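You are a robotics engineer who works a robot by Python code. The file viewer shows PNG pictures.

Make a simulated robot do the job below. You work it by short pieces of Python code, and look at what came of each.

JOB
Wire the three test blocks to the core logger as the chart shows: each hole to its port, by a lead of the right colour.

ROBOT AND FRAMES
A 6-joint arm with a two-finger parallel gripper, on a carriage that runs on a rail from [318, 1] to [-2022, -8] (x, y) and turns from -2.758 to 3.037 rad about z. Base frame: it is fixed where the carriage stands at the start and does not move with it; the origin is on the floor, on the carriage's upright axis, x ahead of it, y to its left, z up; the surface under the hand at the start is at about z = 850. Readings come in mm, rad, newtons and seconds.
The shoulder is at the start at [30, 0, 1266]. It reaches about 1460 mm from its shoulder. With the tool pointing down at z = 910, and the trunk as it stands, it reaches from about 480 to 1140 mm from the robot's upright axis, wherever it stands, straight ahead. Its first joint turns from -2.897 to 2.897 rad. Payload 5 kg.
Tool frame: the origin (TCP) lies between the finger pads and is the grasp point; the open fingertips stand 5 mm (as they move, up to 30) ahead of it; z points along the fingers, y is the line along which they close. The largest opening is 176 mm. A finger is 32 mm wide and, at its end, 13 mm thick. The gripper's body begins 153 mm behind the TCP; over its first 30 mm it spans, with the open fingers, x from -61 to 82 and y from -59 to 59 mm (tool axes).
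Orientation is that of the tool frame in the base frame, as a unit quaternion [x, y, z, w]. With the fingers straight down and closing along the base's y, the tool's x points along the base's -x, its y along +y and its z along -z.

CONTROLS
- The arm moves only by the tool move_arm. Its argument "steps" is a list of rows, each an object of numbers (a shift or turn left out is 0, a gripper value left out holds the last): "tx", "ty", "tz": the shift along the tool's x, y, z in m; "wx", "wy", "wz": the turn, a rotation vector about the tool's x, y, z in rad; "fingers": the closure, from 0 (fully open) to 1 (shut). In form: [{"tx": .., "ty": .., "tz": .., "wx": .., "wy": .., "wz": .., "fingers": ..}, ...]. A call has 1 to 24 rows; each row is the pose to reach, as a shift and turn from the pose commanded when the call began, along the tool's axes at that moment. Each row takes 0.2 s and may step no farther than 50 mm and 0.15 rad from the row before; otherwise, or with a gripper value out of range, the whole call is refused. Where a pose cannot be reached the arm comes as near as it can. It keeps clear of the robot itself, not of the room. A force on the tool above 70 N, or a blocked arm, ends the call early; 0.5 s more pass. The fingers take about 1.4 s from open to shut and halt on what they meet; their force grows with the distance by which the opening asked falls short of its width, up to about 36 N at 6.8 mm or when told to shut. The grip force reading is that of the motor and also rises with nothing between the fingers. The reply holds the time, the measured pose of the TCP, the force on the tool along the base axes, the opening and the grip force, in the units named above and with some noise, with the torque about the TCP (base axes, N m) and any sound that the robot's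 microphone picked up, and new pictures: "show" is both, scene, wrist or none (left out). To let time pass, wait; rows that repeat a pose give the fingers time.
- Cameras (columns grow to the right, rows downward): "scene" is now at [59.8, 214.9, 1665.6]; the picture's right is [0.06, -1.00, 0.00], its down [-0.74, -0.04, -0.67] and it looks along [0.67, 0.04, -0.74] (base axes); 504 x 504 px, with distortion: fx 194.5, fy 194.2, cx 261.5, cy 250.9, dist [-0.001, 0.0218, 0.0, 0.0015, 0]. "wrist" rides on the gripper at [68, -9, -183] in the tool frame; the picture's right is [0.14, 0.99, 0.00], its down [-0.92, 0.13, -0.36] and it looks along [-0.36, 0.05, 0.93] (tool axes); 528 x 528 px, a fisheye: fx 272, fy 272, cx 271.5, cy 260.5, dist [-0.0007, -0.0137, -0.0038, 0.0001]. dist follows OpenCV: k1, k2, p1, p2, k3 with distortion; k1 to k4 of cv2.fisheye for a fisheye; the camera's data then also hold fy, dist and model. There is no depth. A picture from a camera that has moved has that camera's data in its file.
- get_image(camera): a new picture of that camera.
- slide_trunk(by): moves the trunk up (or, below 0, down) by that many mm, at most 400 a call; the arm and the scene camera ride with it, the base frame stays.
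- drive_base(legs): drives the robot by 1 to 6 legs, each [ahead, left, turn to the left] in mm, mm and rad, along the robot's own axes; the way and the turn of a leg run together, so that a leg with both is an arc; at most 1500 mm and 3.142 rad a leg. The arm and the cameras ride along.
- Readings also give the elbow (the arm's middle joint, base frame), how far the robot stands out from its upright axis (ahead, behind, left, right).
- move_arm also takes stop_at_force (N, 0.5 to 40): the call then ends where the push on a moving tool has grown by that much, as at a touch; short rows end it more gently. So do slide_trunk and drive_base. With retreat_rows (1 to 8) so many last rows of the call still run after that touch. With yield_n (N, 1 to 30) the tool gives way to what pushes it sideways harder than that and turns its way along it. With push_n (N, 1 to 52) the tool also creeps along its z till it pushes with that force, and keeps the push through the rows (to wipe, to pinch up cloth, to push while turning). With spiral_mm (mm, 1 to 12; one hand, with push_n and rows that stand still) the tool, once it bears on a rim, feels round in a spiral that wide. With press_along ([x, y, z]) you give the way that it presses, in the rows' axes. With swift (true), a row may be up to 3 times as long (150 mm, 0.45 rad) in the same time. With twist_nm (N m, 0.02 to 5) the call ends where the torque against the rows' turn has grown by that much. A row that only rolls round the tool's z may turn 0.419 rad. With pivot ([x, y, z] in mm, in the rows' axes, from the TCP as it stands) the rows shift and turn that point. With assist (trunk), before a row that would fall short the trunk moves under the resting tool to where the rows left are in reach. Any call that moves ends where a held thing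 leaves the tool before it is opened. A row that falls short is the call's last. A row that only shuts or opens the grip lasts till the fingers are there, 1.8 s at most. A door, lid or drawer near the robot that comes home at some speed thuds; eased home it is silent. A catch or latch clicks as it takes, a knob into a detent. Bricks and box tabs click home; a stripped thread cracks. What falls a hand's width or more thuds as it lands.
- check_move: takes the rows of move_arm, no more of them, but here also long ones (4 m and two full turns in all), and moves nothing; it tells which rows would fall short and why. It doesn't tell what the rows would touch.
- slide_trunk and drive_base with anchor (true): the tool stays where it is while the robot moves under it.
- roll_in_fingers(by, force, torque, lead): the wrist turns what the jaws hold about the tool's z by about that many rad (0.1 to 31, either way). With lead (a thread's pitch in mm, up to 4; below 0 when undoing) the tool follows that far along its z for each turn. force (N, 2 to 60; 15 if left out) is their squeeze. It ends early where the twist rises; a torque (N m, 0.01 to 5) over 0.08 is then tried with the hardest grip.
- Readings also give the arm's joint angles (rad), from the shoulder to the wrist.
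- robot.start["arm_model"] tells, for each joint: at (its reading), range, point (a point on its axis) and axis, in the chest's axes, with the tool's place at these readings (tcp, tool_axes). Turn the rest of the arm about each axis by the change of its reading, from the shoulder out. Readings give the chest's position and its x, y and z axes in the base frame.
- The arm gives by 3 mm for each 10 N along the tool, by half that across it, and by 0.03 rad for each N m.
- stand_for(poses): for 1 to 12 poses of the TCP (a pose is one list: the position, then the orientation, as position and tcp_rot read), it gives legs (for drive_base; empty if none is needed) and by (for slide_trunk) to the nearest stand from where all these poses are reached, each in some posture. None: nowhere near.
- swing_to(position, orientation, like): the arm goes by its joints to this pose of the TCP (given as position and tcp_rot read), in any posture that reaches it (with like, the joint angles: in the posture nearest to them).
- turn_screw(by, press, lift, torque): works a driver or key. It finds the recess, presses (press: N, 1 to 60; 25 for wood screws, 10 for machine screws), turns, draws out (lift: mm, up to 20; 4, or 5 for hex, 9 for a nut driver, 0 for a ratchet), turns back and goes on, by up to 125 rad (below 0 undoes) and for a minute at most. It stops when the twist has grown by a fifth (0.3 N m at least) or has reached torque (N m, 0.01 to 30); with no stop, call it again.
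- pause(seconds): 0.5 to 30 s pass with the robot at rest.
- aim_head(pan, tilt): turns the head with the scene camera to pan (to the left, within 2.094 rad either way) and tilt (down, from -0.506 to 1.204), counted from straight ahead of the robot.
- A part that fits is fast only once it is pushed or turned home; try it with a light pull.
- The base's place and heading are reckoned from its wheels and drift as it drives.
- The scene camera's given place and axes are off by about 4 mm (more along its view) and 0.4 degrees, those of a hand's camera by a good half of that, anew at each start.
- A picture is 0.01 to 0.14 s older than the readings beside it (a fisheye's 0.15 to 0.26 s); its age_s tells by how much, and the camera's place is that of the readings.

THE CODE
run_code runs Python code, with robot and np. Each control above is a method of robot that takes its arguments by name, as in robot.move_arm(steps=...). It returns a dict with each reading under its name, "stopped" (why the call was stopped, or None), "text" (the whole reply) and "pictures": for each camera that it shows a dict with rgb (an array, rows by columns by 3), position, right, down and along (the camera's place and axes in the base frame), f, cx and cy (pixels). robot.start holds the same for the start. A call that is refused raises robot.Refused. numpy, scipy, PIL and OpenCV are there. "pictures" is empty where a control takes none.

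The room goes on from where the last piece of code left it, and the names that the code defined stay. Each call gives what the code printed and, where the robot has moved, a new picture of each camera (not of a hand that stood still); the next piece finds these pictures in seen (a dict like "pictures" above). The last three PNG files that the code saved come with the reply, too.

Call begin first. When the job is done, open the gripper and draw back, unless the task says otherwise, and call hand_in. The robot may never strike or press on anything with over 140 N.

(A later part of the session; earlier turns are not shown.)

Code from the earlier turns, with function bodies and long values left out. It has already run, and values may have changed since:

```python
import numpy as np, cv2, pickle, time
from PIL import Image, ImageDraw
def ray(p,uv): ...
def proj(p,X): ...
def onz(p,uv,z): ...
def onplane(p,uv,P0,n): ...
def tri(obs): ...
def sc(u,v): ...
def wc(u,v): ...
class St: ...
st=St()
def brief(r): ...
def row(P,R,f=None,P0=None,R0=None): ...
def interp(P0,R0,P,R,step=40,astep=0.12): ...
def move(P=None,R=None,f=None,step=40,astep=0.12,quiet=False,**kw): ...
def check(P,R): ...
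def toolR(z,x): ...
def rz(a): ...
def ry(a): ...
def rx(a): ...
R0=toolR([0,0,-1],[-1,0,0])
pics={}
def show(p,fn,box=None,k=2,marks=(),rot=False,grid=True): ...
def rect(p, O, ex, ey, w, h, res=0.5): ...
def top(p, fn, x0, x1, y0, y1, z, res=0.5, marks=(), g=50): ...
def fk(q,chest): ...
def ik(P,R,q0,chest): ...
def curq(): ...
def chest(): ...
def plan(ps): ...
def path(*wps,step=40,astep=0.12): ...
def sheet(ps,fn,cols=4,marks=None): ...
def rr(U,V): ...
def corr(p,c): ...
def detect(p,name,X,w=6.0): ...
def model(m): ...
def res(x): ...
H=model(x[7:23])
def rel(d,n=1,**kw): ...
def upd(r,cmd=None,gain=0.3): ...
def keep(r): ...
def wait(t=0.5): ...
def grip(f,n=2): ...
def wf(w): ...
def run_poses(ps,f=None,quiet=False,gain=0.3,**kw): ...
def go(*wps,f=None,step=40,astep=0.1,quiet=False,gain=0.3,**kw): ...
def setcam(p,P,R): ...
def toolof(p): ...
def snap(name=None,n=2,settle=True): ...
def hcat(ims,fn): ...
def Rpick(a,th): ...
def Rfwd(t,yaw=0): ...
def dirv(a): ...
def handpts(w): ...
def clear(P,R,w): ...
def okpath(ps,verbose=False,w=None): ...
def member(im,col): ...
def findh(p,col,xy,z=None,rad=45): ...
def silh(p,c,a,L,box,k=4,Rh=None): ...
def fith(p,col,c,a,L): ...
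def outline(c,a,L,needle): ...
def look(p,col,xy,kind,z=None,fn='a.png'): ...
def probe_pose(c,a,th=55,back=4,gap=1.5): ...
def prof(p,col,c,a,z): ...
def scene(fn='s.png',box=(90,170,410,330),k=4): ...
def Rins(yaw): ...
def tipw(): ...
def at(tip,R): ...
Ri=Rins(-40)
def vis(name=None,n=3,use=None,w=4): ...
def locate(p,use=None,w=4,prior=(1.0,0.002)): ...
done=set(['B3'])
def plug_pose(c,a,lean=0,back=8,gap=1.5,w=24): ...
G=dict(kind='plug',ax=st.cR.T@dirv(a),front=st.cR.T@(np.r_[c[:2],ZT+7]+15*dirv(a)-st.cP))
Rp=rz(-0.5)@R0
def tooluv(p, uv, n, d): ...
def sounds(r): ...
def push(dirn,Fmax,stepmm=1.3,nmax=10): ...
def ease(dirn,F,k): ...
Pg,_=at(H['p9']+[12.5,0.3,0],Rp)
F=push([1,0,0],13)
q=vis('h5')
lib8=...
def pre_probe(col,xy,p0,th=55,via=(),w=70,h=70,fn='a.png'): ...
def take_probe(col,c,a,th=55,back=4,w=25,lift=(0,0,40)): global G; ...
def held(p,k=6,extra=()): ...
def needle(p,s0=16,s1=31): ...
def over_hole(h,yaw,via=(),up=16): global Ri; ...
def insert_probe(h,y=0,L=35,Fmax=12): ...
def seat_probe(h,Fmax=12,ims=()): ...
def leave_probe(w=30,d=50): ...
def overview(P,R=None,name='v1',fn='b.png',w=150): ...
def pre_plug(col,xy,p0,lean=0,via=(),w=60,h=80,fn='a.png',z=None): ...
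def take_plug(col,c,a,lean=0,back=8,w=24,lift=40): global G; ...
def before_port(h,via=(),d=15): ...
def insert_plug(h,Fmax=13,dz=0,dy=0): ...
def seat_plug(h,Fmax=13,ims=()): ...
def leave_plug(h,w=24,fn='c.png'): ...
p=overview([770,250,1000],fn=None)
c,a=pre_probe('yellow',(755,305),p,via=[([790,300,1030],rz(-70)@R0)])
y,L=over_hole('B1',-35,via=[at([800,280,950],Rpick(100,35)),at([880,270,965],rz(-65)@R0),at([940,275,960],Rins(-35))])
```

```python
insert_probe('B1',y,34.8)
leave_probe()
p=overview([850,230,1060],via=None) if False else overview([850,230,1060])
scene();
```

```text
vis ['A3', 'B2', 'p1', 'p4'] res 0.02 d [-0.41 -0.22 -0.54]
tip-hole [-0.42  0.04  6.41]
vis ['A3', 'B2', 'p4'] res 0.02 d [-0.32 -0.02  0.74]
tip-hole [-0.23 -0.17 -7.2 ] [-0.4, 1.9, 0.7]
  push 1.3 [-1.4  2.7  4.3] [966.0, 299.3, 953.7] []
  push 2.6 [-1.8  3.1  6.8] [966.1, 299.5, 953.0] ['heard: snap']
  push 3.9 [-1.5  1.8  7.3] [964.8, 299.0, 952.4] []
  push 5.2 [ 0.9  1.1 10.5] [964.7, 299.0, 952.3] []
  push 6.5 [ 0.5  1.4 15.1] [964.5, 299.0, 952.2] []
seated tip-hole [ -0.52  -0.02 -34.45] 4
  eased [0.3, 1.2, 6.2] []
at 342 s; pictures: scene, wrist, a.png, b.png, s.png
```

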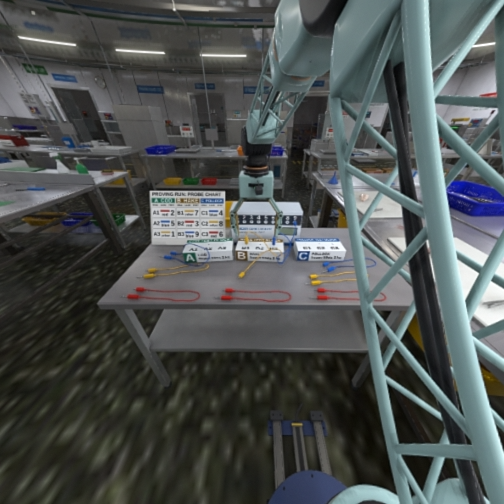

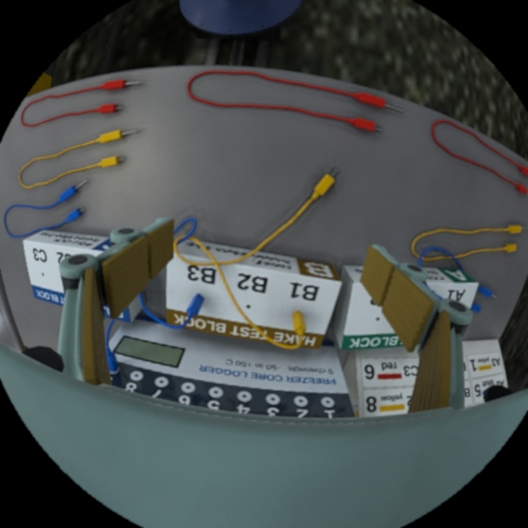

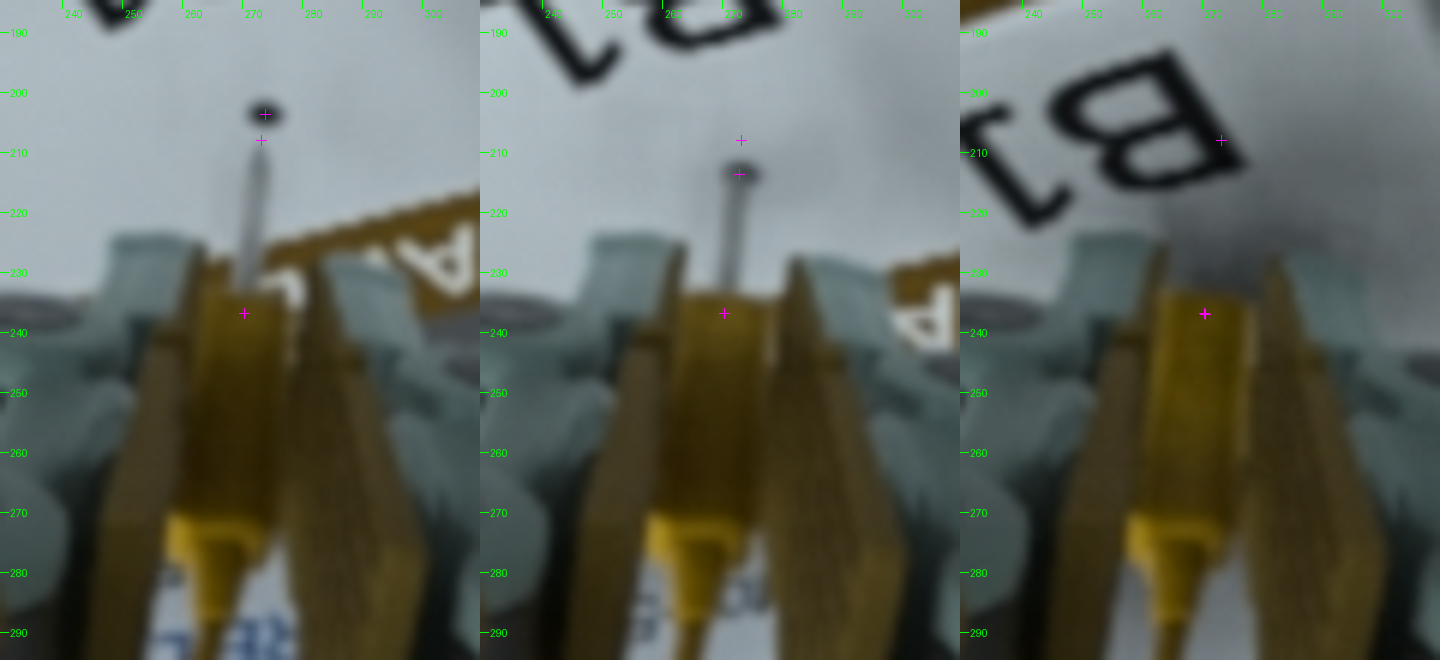

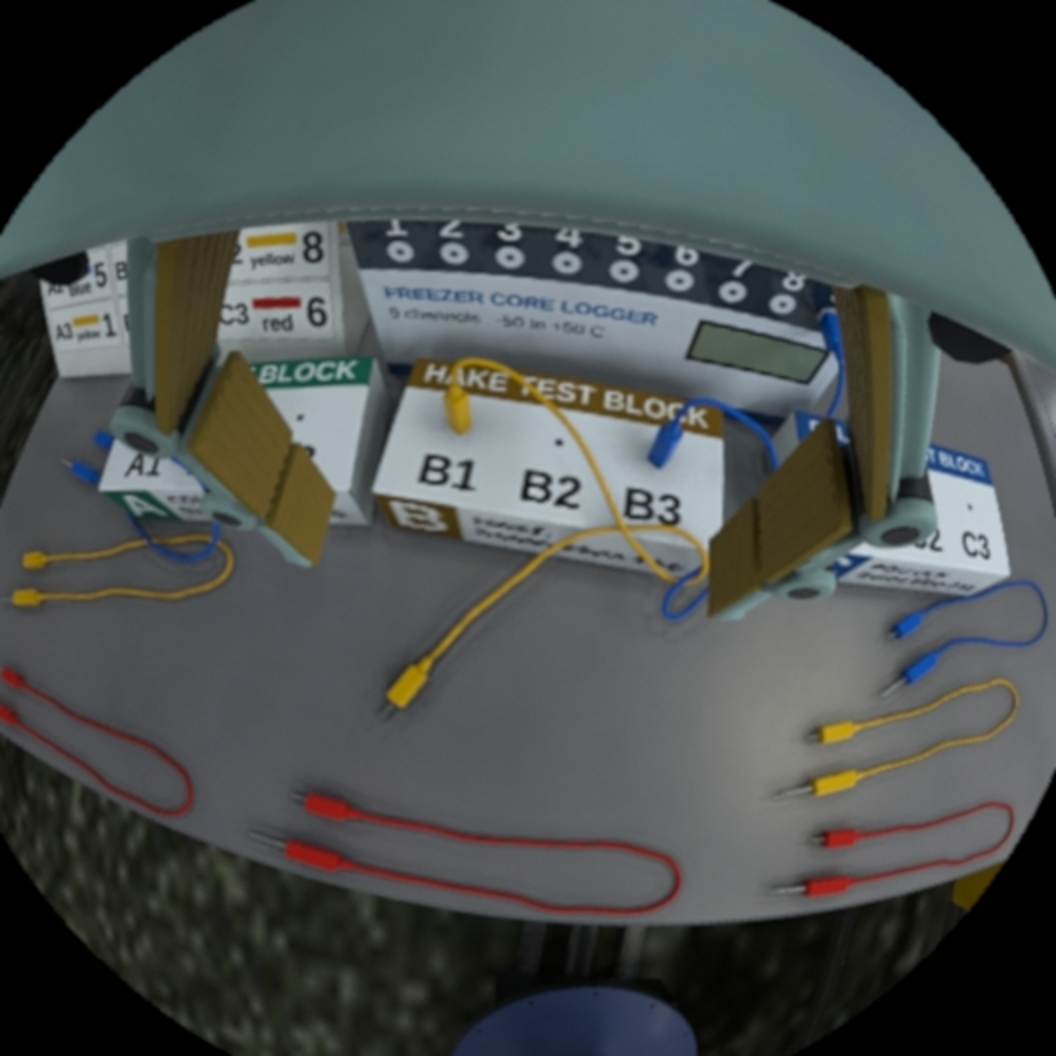

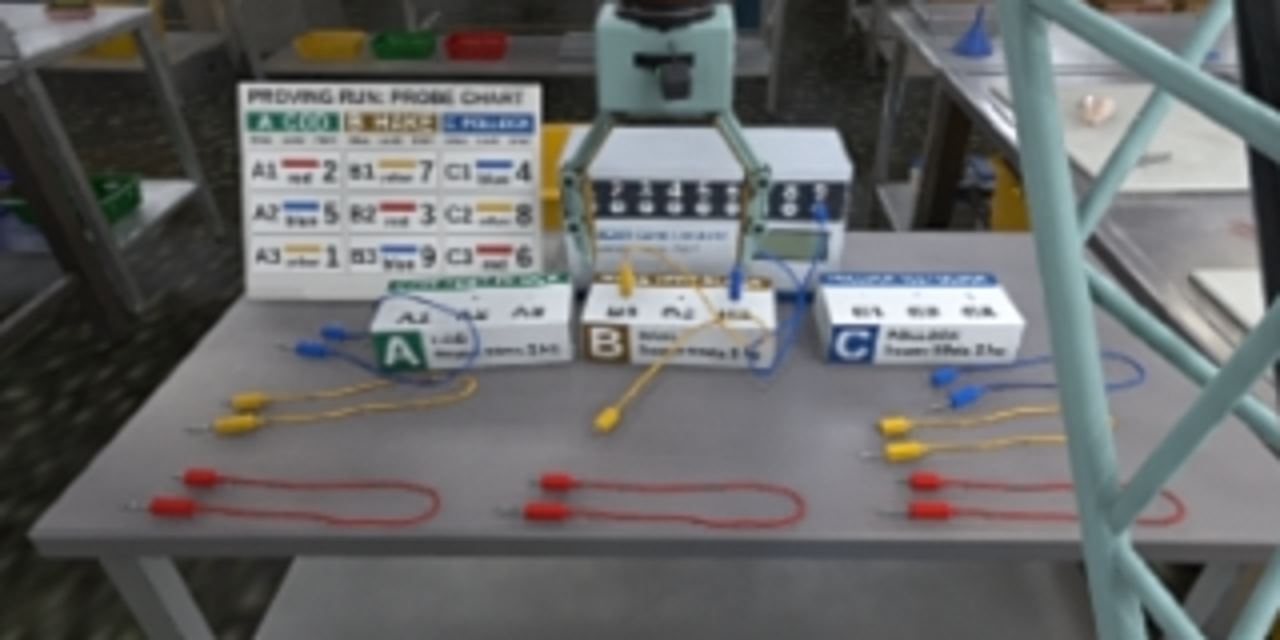

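```python
xy=onz(p,rr(407,685),857); print(xy)
c,a=pre_plug('yellow',xy[:2],p,via=[([830,280,1040],rz(90)@R0)])
top(pics['g1'],'b.png',760,1060,40,360,857,res=0.4);
```

```text
[807.85 299.53 857.  ]
handle [809.07 298.95 856.7 ] 149.5 len 38.2 -> fit [808.2  299.34 856.7 ] 149.6 err 0.139
clear {'table': 1.9}
t 349.5 P [814.3, 295.8, 959.3] F [-0.5, 0.6, 1.1] T [-0.01, -0.03, -0.01] w 59.6 g 0.0 stop: None
handle [808.81 298.87 856.7 ] 149.9 len 36.7 -> fit [809.27 298.86 856.7 ] 149.2 err 0.157
at 350 s; pictures: scene, wrist, a.png, b.png
```

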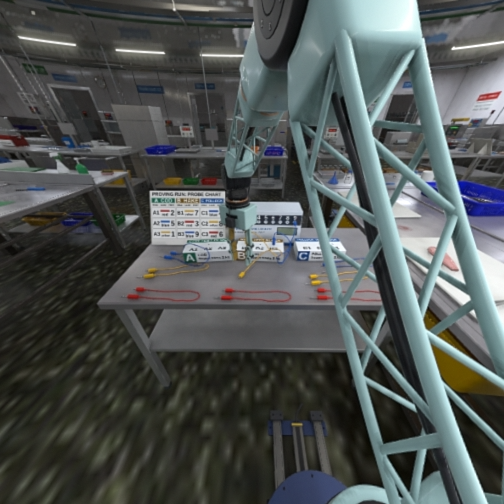

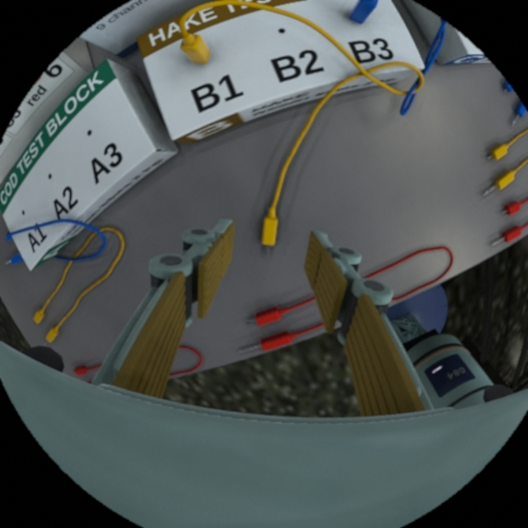

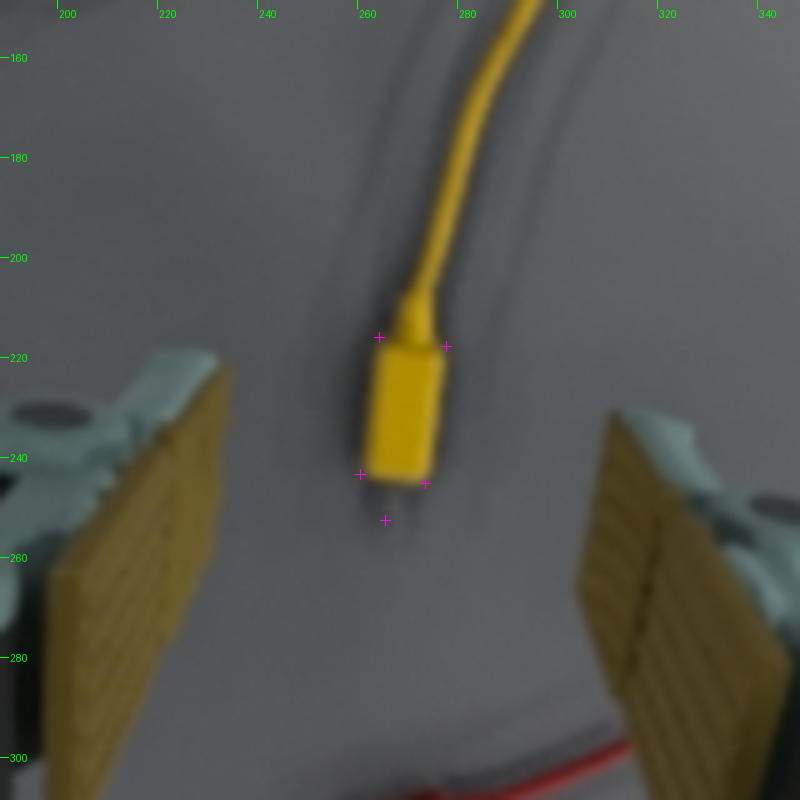

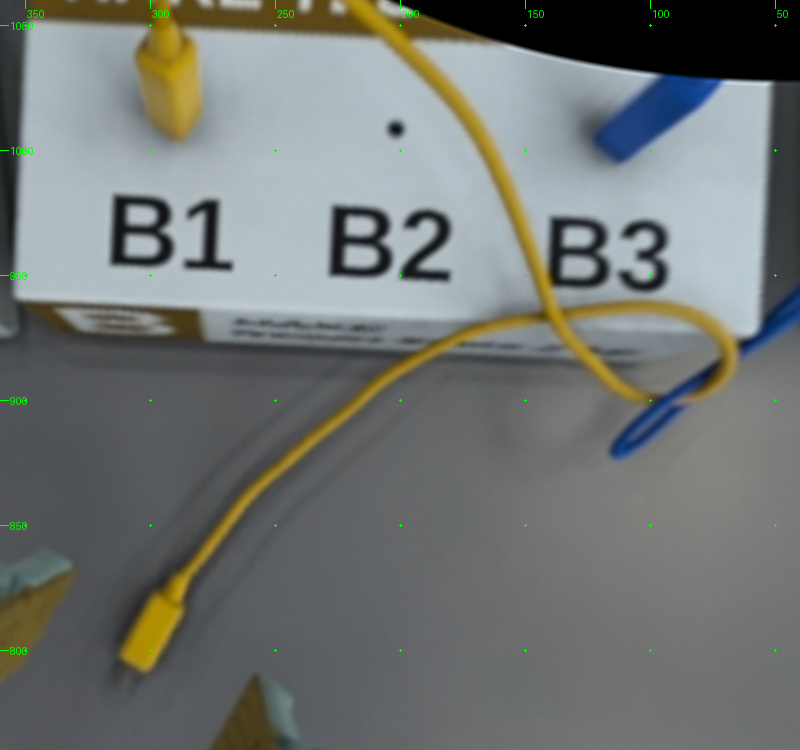

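```python
take_plug('yellow',c,a)
Image.open('a.png').save('b.png')
before_port('p7',via=[at([810,260,950],rz(140)@R0),at([830,150,990],rz(100)@R0),at([900,90,1020],rz(45)@R0),at([1000,105,1025],Rp),at([1050,109,1020],Rp)])
scene();
```

```text
refit [809.91 298.94 856.7 ] 149.24305568011758 0.15472384681601548
t 355.4 P [816.7, 294.4, 878.7] F [-0.9, 0.6, 1.4] T [-0.01, 0.04, 0.05] w 23.5 g 0.1 stop: None
vis rejected
vis [] res 0.00 d [ 0.  0. -0.]
t 357.0 P [816.7, 294.3, 878.7] F [-0.5, 0.3, 0.5] T [0.0, 0.0, -0.02] w 14.1 g 35.6 stop: None
[-23.44   0.56  22.3 ]
t 358.8 P [817.0, 294.9, 918.6] F [-0.1, -0.7, -0.4] T [0.0, 0.04, 0.0] w 14.1 g 35.8 stop: None
t 366.9 P [1016.1, 108.4, 1021.4] F [-0.1, 0.2, -0.3] T [0.0, -0.02, 0.0] w 14.1 g 35.5 stop: None
vis ['A3', 'C1', 'C2', 'C3', 'p1', 'p2', 'p3', 'p4'] res 0.03 d [-1.18 -0.61 -0.18]
tip-port [-16.47  -0.82  -0.33]
at 367 s; pictures: scene, wrist, b.png, a.png, s.png
```

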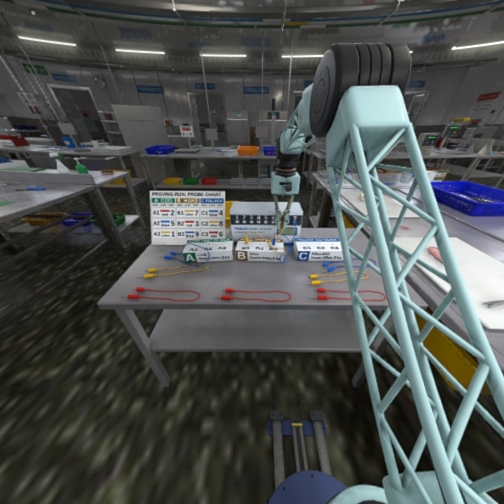

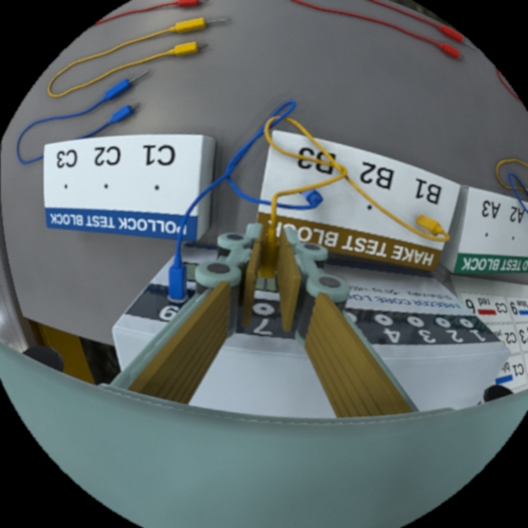

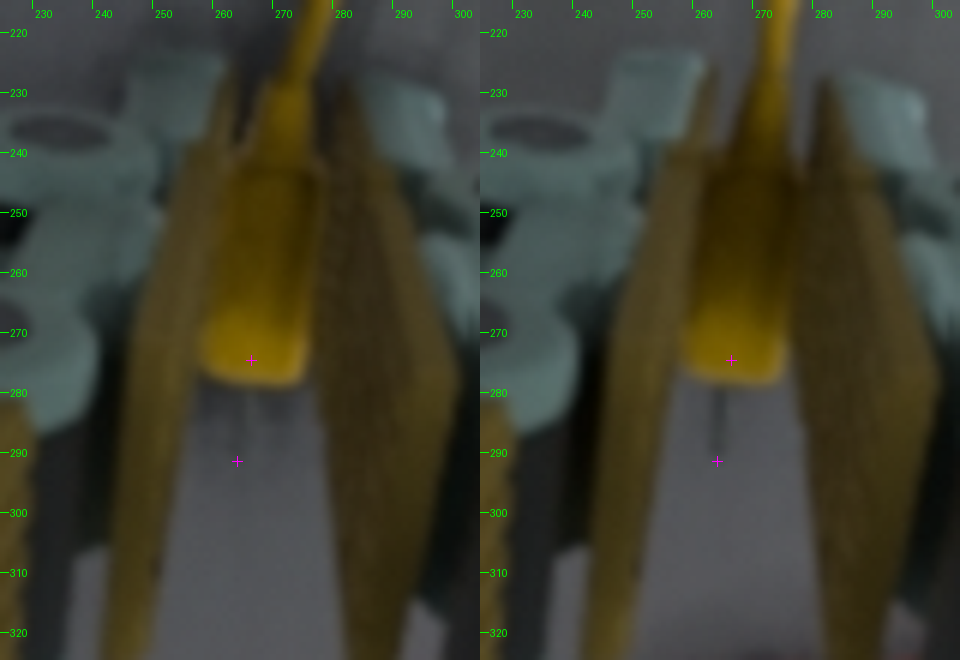

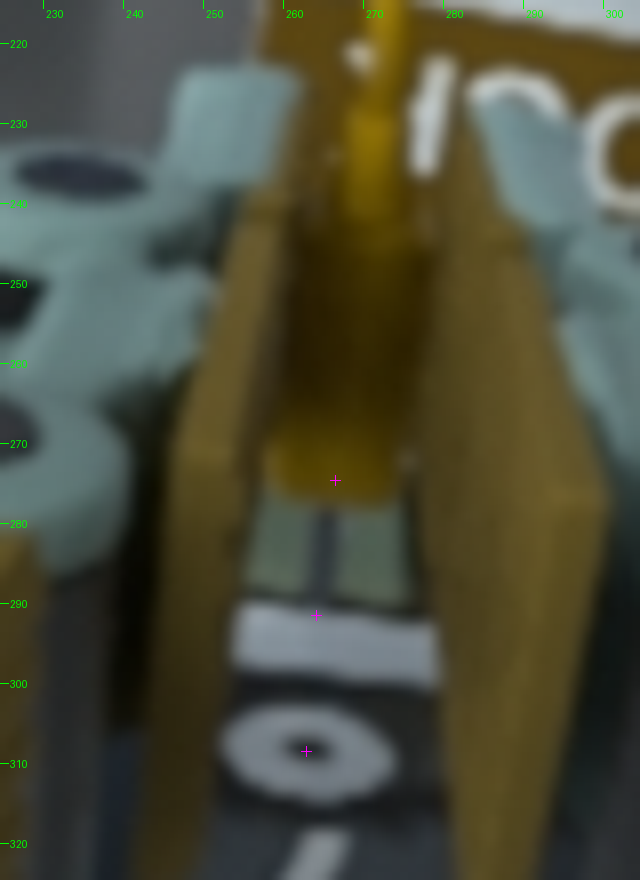

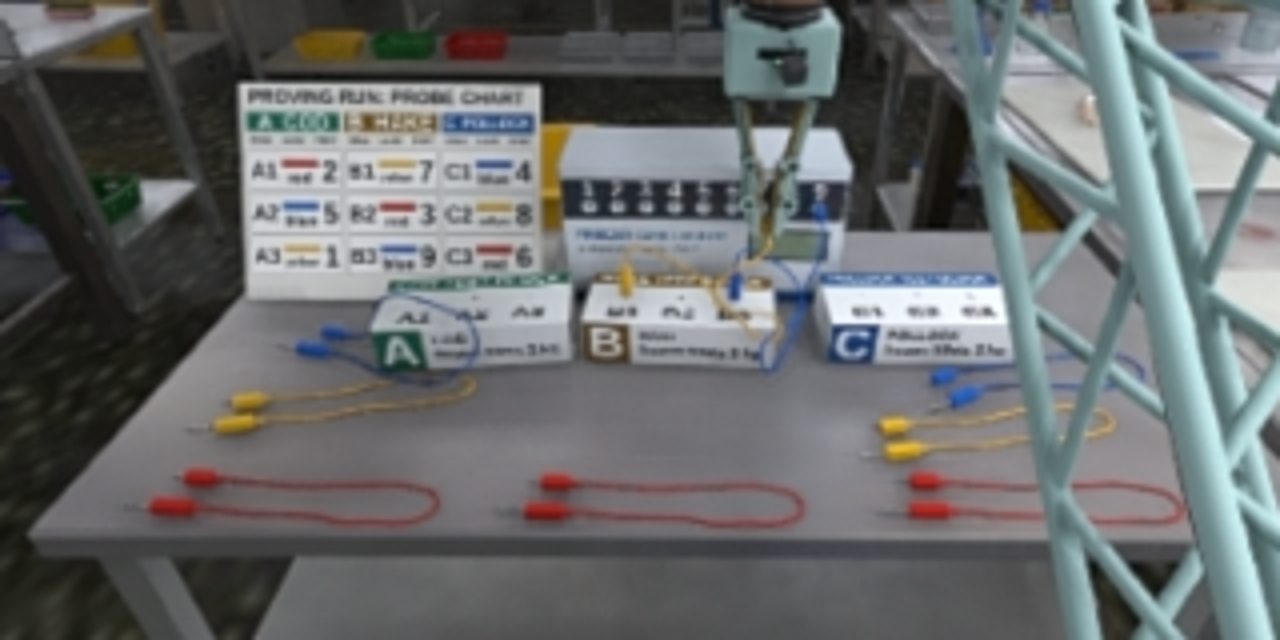

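```python
insert_plug('p7')
leave_plug('p7')
go(([930,215,1090],R0)); grip(wf(150))
p=snap('v2',2); show(p,'b.png',rot=True,box=(100,120,428,400),k=3.5)
```

```text
vis ['A3', 'C1', 'C2', 'C3', 'p1', 'p2', 'p3', 'p4'] res 0.08 d [ 1.19 -0.06  0.84]
tip-port [-3.84  0.05  0.79]
STOP/SHORT err 3.5 0.009
t 370.9 P [1034.4, 110.2, 1021.0] F [0.0, -0.3, 0.9] T [0.0, 0.01, 0.0] w 14.1 g 35.8 stop: stopped in row 7: the force on the tool changed by as much as was asked; the commanded pose now lies on the row's line, as far along as the tool got
vis ['A3', 'C1', 'C2', 'C3', 'p1', 'p2', 'p3', 'p4'] res 0.05 d [ 1.26 -0.31  0.05]
tip-port [ 3.97  0.37 -0.2 ] [-0.5, -0.7, -0.3]
[]
  push 1.3 [-7.   0.3 -0.2] [1043.9, 109.8, 1021.0] []
  push 2.6 [-7.4 -0.7 -0.7] [1043.9, 109.8, 1021.0] []
  push 3.9 [-7.5 -0.2  0.9] [1045.6, 111.5, 1021.6] ['heard: snap']
  push 5.2 [-9.8 -0.2  0.5] [1045.6, 111.5, 1021.7] []
  push 6.5 [-14.1   0.1   2.8] [1045.6, 111.5, 1021.7] []
seated tip-port [15.09  0.67 -0.3 ] 7 by reading [13.84  2.07  0.31]
  eased [-4.7, -0.2, 1.4] []
vis ['C1', 'C2', 'C3', 'p3', 'p4', 'p5'] res 0.02 d [ 1.06 -1.16 -0.49]
t 387.5 P [928.4, 216.6, 1091.1] F [-0.1, -0.3, 0.9] T [0.02, 0.0, 0.01] w 23.4 g 0.1 stop: None
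at 390 s; pictures: scene, wrist, a.png, c.png, b.png
```

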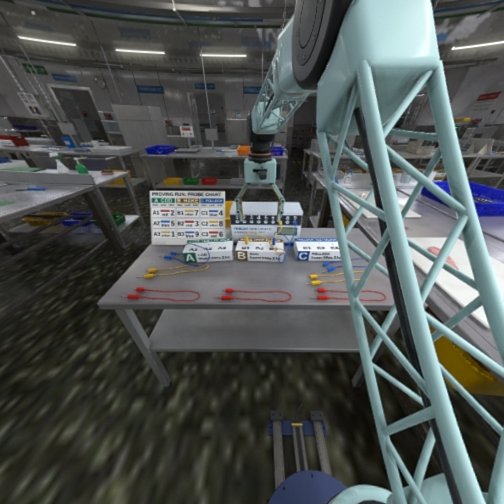

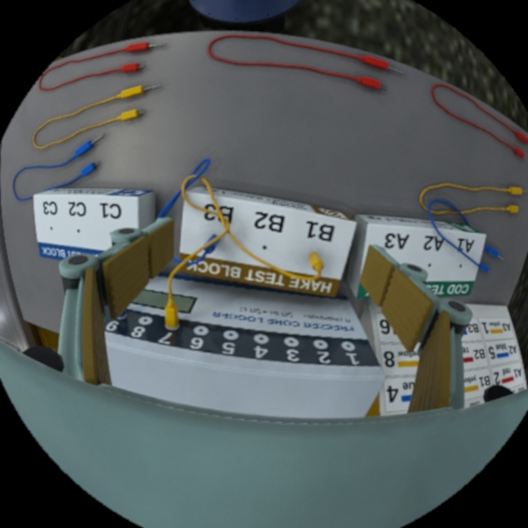

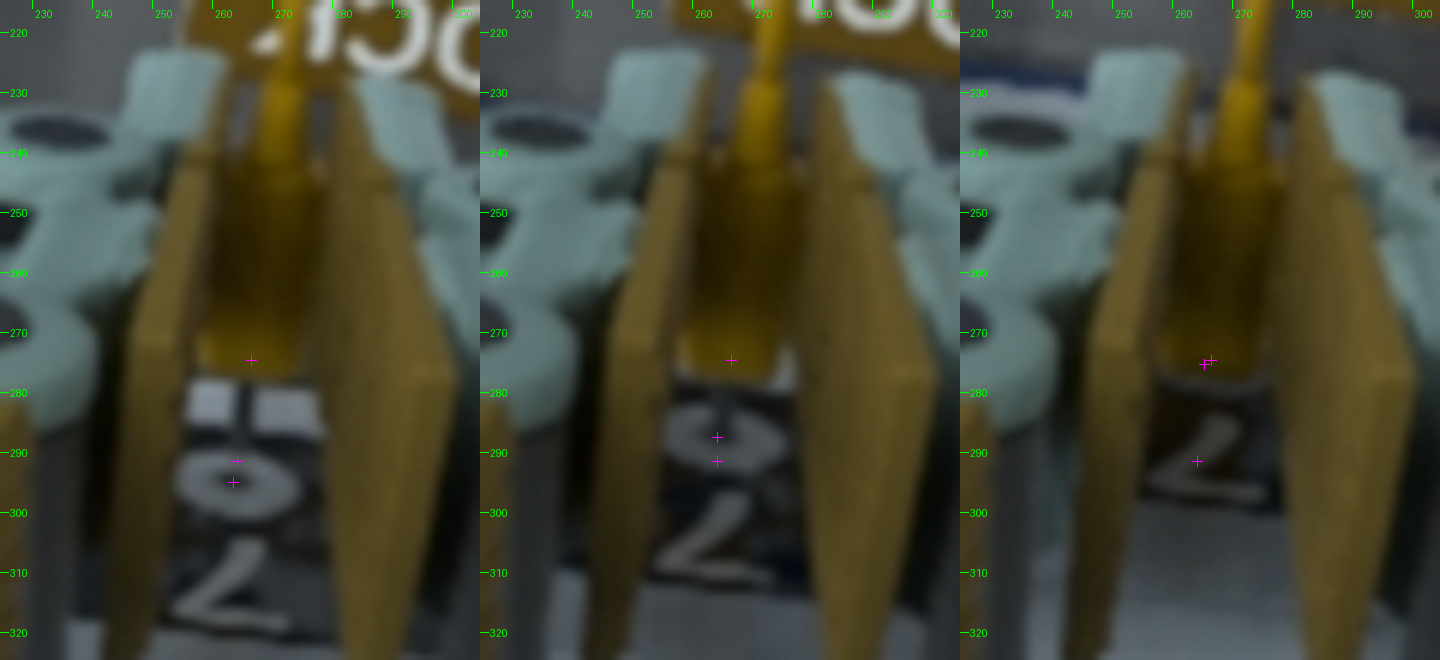

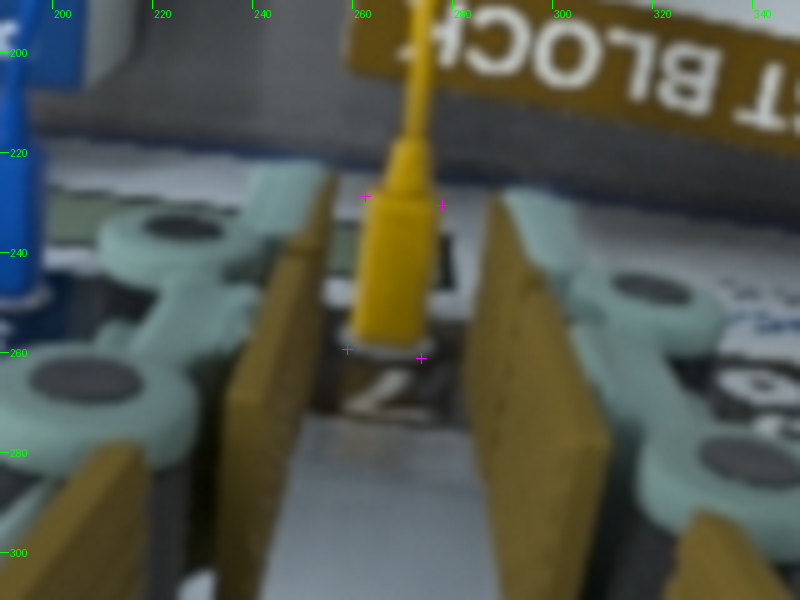

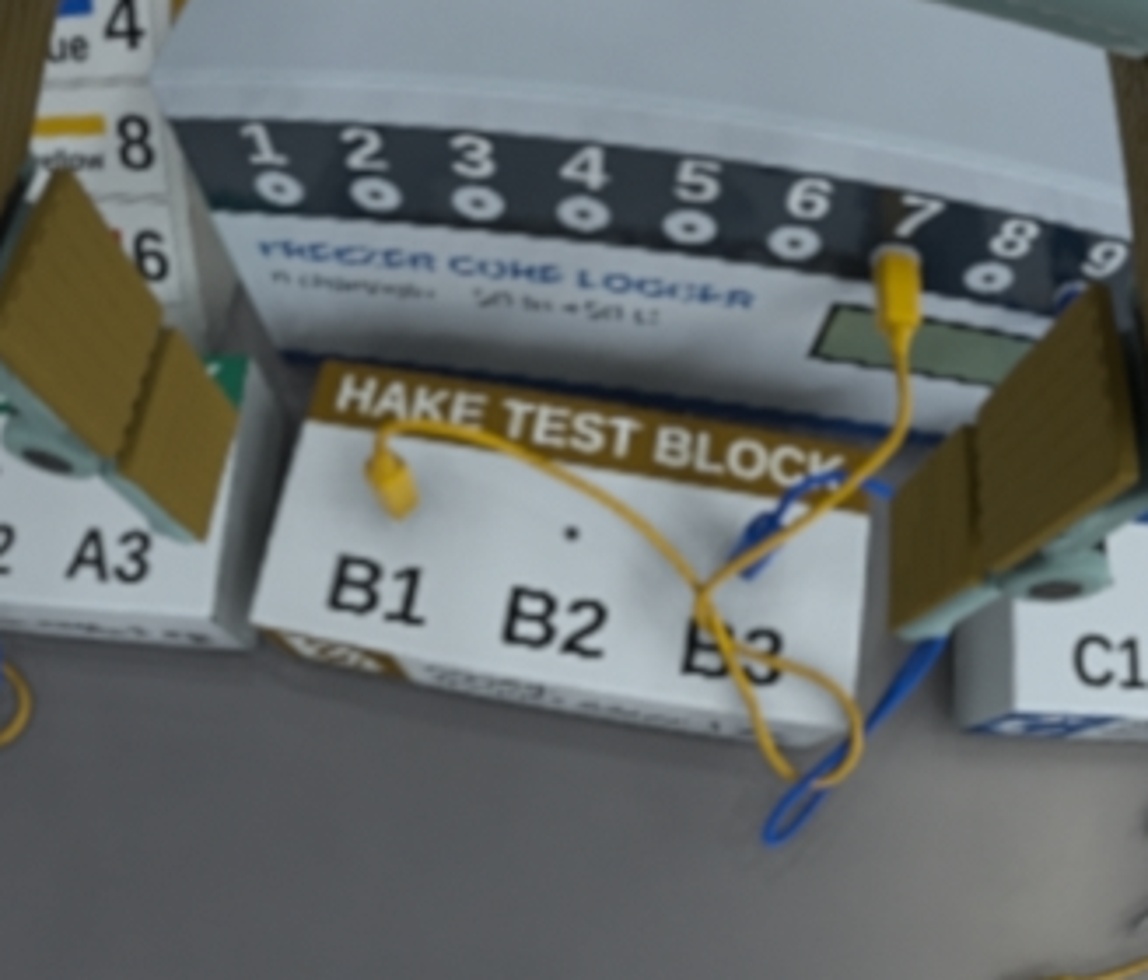

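```python
p=overview([740,300,1000],fn=None)
c,a=pre_probe('red',(668,350),p,via=[([720,330,1030],rz(-70)@R0)],fn='b.png')
take_probe('red',c,a)
```

```text
handle [669.52 346.56 856.7 ] 89.2 len 43.0 -> fit [669.5  346.36 856.7 ] 89.2 err 0.106
clear {'table': 1.8}
t 398.8 P [670.1, 328.6, 952.4] F [0.4, 0.4, 0.0] T [-0.01, 0.01, 0.0] w 69.9 g 0.0 stop: None
handle [669.82 348.5  856.7 ] 89.3 len 45.8 -> fit [669.66 347.5  856.7 ] 89.1 err 0.141
refit [670.46 347.62 856.7 ] 88.75802526045301 0.1751264898444936
t 403.4 P [669.2, 330.1, 881.7] F [-0.2, 0.2, -0.1] T [0.06, 0.0, 0.02] w 25.0 g 0.0 stop: None
t 404.6 P [669.2, 330.3, 881.7] F [-0.7, -0.4, -0.4] T [0.05, 0.03, 0.03] w 13.9 g 35.4 stop: None
{'kind': 'probe', 'col': 'red', 'ax': array([0.57, 0.  , 0.82]), 'front': array([ 2.11,  0.  , 44.42]), 'tip': array([22.18,  0.  , 73.09])}
t 406.3 P [669.9, 329.1, 921.6] F [-0.2, 0.0, 0.1] T [-0.06, -0.01, -0.05] w 13.9 g 35.5 stop: None
at 407 s; pictures: scene, wrist, b.png, a.png
```

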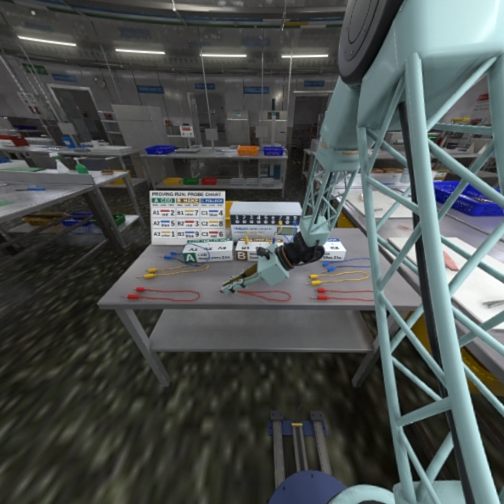

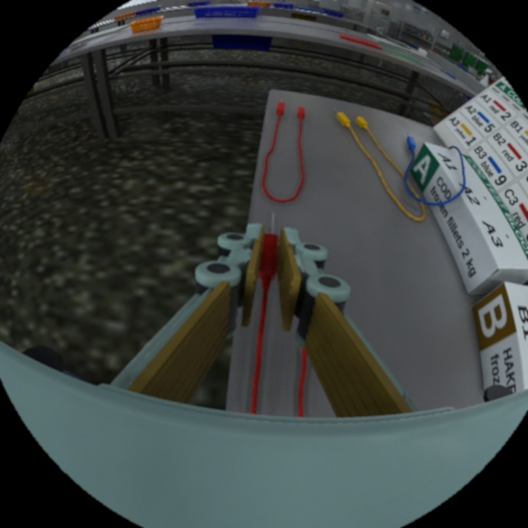

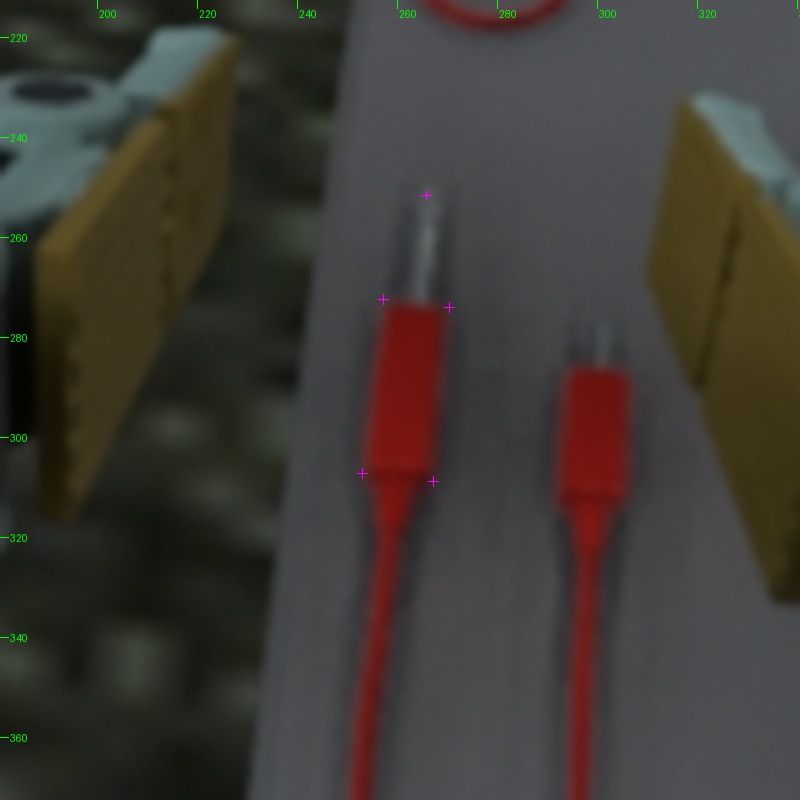

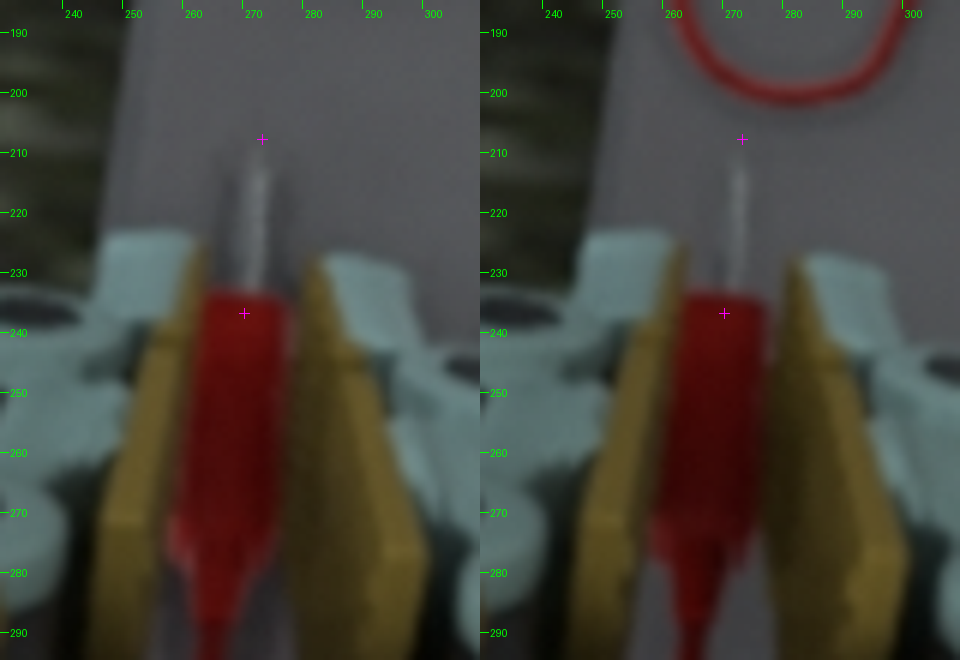

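```python
Ri=Rins(-25)
go(at([730,300,950],Rpick(85,35)),at([820,250,960],rz(-60)@R0),at([890,235,940],Ri),at([945,222,926],Ri),step=25,astep=0.08)
q=vis('h0'); y,L,o=needle(q); print(y,L,o[:,1],o[:,2].round())
show(q,'b.png',box=(150,120,390,360),k=4,marks=[proj(q,tipw())])
scene();
```

```text
t 414.0 P [924.7, 230.8, 998.7] F [-0.7, 0.5, -0.6] T [-0.01, 0.0, -0.02] w 13.9 g 35.2 stop: None
vis ['A3', 'C1', 'p1', 'p2', 'p5', 'p6'] res 0.04 d [-0.37 -0.64 -1.47]
0.02086689762060087 31.8 [-0.03  0.04  0.07  0.1   0.11  0.1   0.04  0.   -0.    0.02] [59. 56. 50. 47. 45. 47. 55. 66. 71. 56.]
at 415 s; pictures: scene, wrist, b.png, s.png
```

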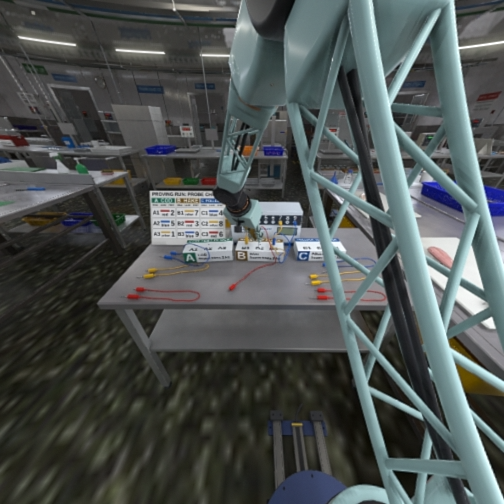

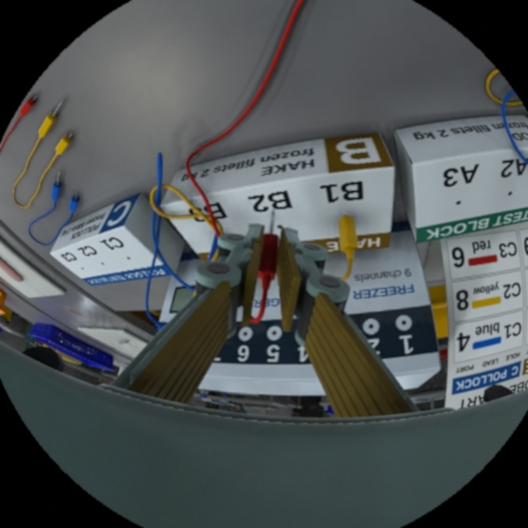

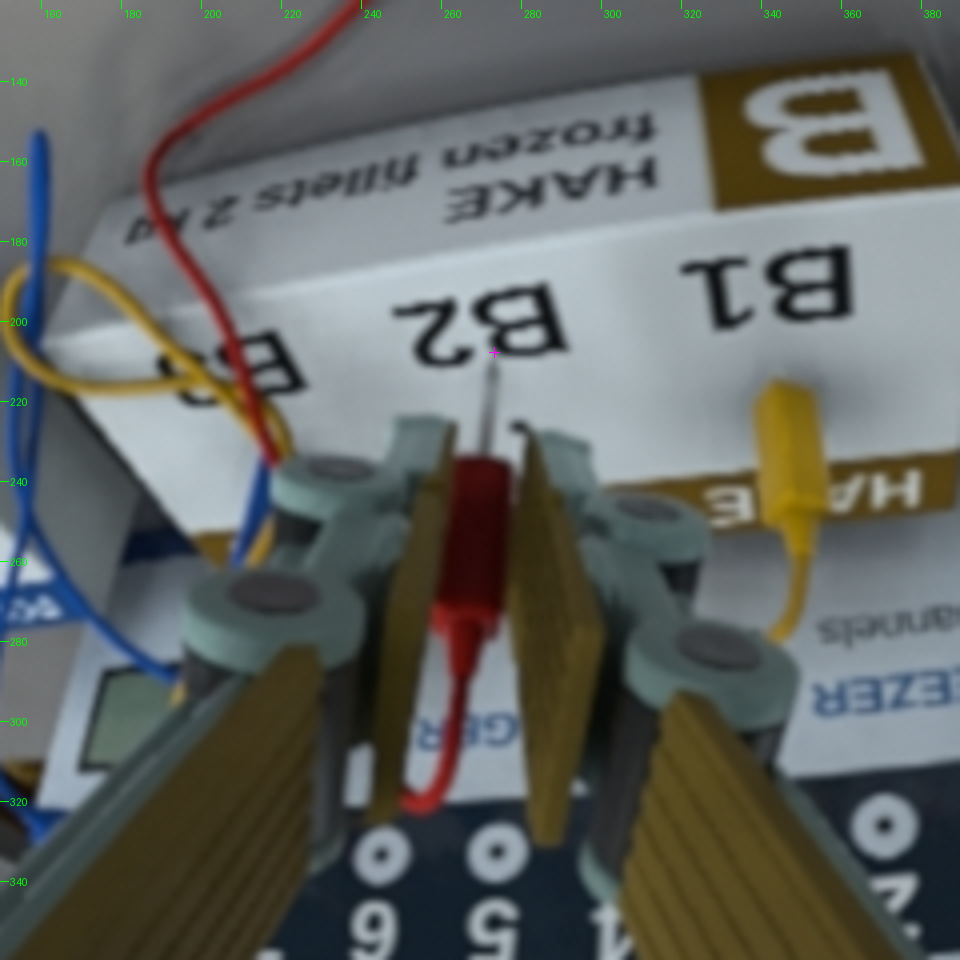

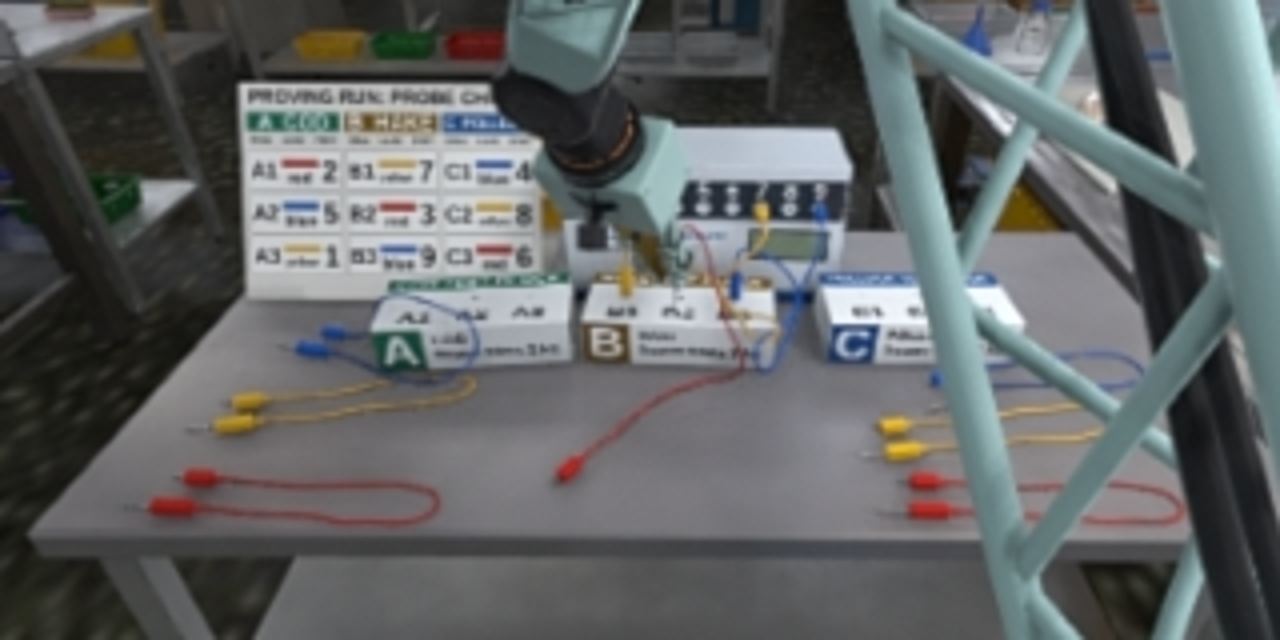

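```python
go(at(H['B2']+[6,-2,9],Ri),step=4,stop_at_force=3.5,gain=0)
go(at(H['B2']+[0,0,11],Ri),step=4,gain=0)
brief(wait(1))
q=vis('h1'); y,L,o=needle(q); print(y,L,o[:,1],o[:,2].round())
show(q,'b.png',box=(170,140,370,340),k=5,marks=[proj(q,tipw()),proj(q,H['B2'])]);
```

```text
t 417.3 P [966.8, 223.9, 998.2] F [0.5, 0.3, 0.7] T [0.01, 0.03, -0.05] w 13.9 g 35.6 stop: None
t 418.1 P [961.2, 226.4, 999.9] F [-0.4, 0.1, -0.4] T [0.04, 0.03, 0.02] w 13.9 g 35.3 stop: None
t 419.1 P [961.0, 226.6, 1000.0] F [-0.2, 1.0, 0.1] T [0.03, -0.01, 0.03] w 13.9 g 35.7 stop: None
vis ['A3', 'B2', 'C1', 'p1', 'p2'] res 0.05 d [0.24 1.22 0.8 ]
0.11667632585860513 34.2 [ 1.69  2.95  4.06 -0.03  0.04  0.14  0.16  0.12  0.08  0.02] [ 7. 10. 11. 14. 35. 42. 42. 42. 43. 41.]
at 420 s; pictures: scene, wrist, b.png
```

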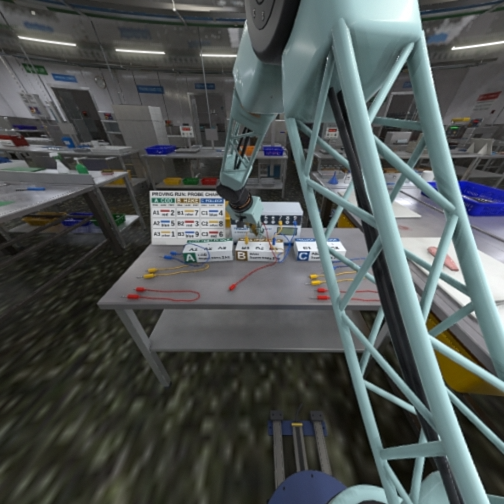

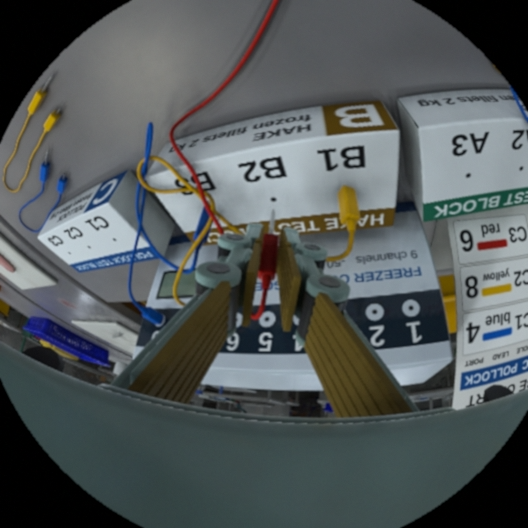

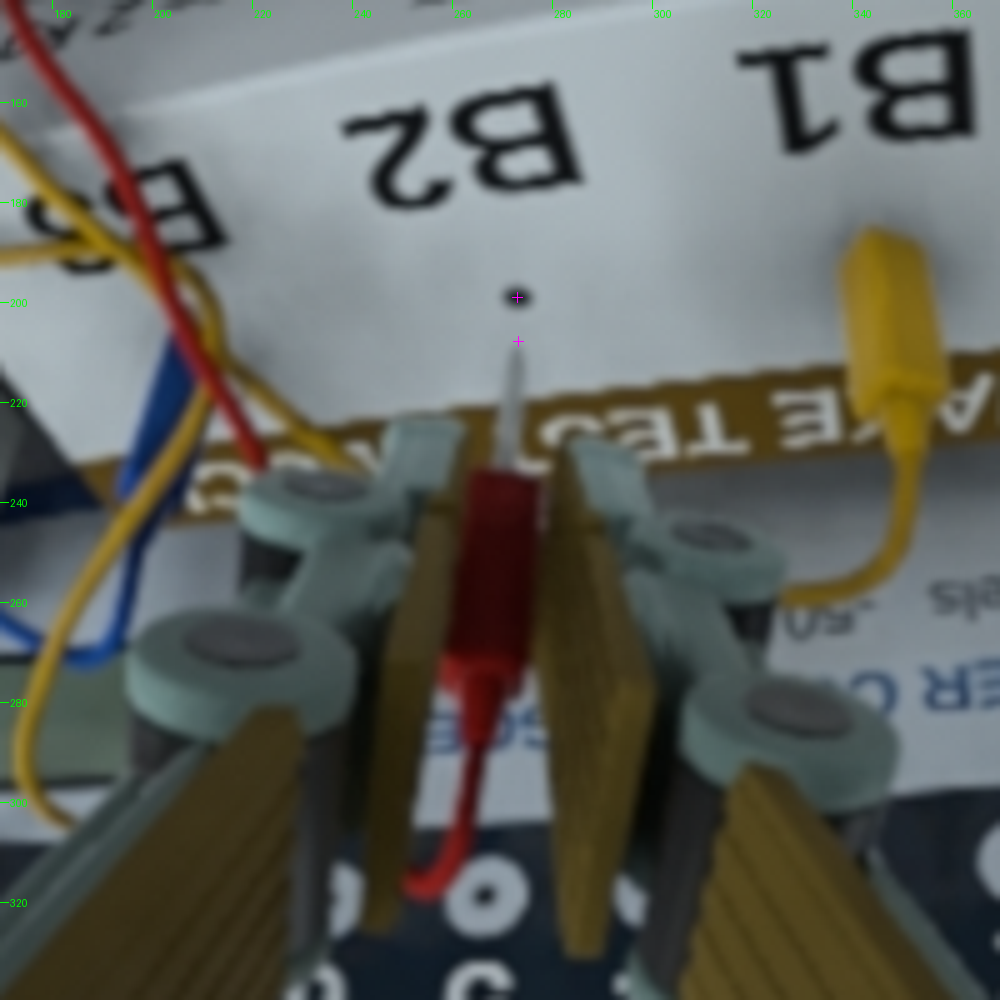

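```python
insert_probe('B2',y,34.5)
leave_probe(w=26)
p=overview([850,230,1070])
scene();
```

```text
vis ['A3', 'C1', 'p1', 'p2', 'p5'] res 0.09 d [-0.51 -0.02 -0.45]
tip-hole [-0.82  0.15  6.44]
vis ['A3', 'C1', 'p1', 'p2', 'p5'] res 0.07 d [-0.18  0.18  1.13]
tip-hole [-0.23  0.42 -6.91] [-2.7, 0.9, 0.8]
  push 1.3 [-3.2  1.9  7.5] [959.5, 225.7, 954.7] []
  push 2.6 [-3.6  2.2  7.2] [959.9, 226.7, 953.3] ['heard: snap']
  push 3.9 [-4.2  1.6 10.2] [959.7, 226.8, 953.1] []
  push 5.2 [-3.4  0.8 12.8] [959.7, 226.8, 953.1] []
seated tip-hole [ -0.3    0.23 -34.15] 4
  eased [-5.1, 0.8, 8.3] []
at 443 s; pictures: scene, wrist, a.png, b.png, s.png
```

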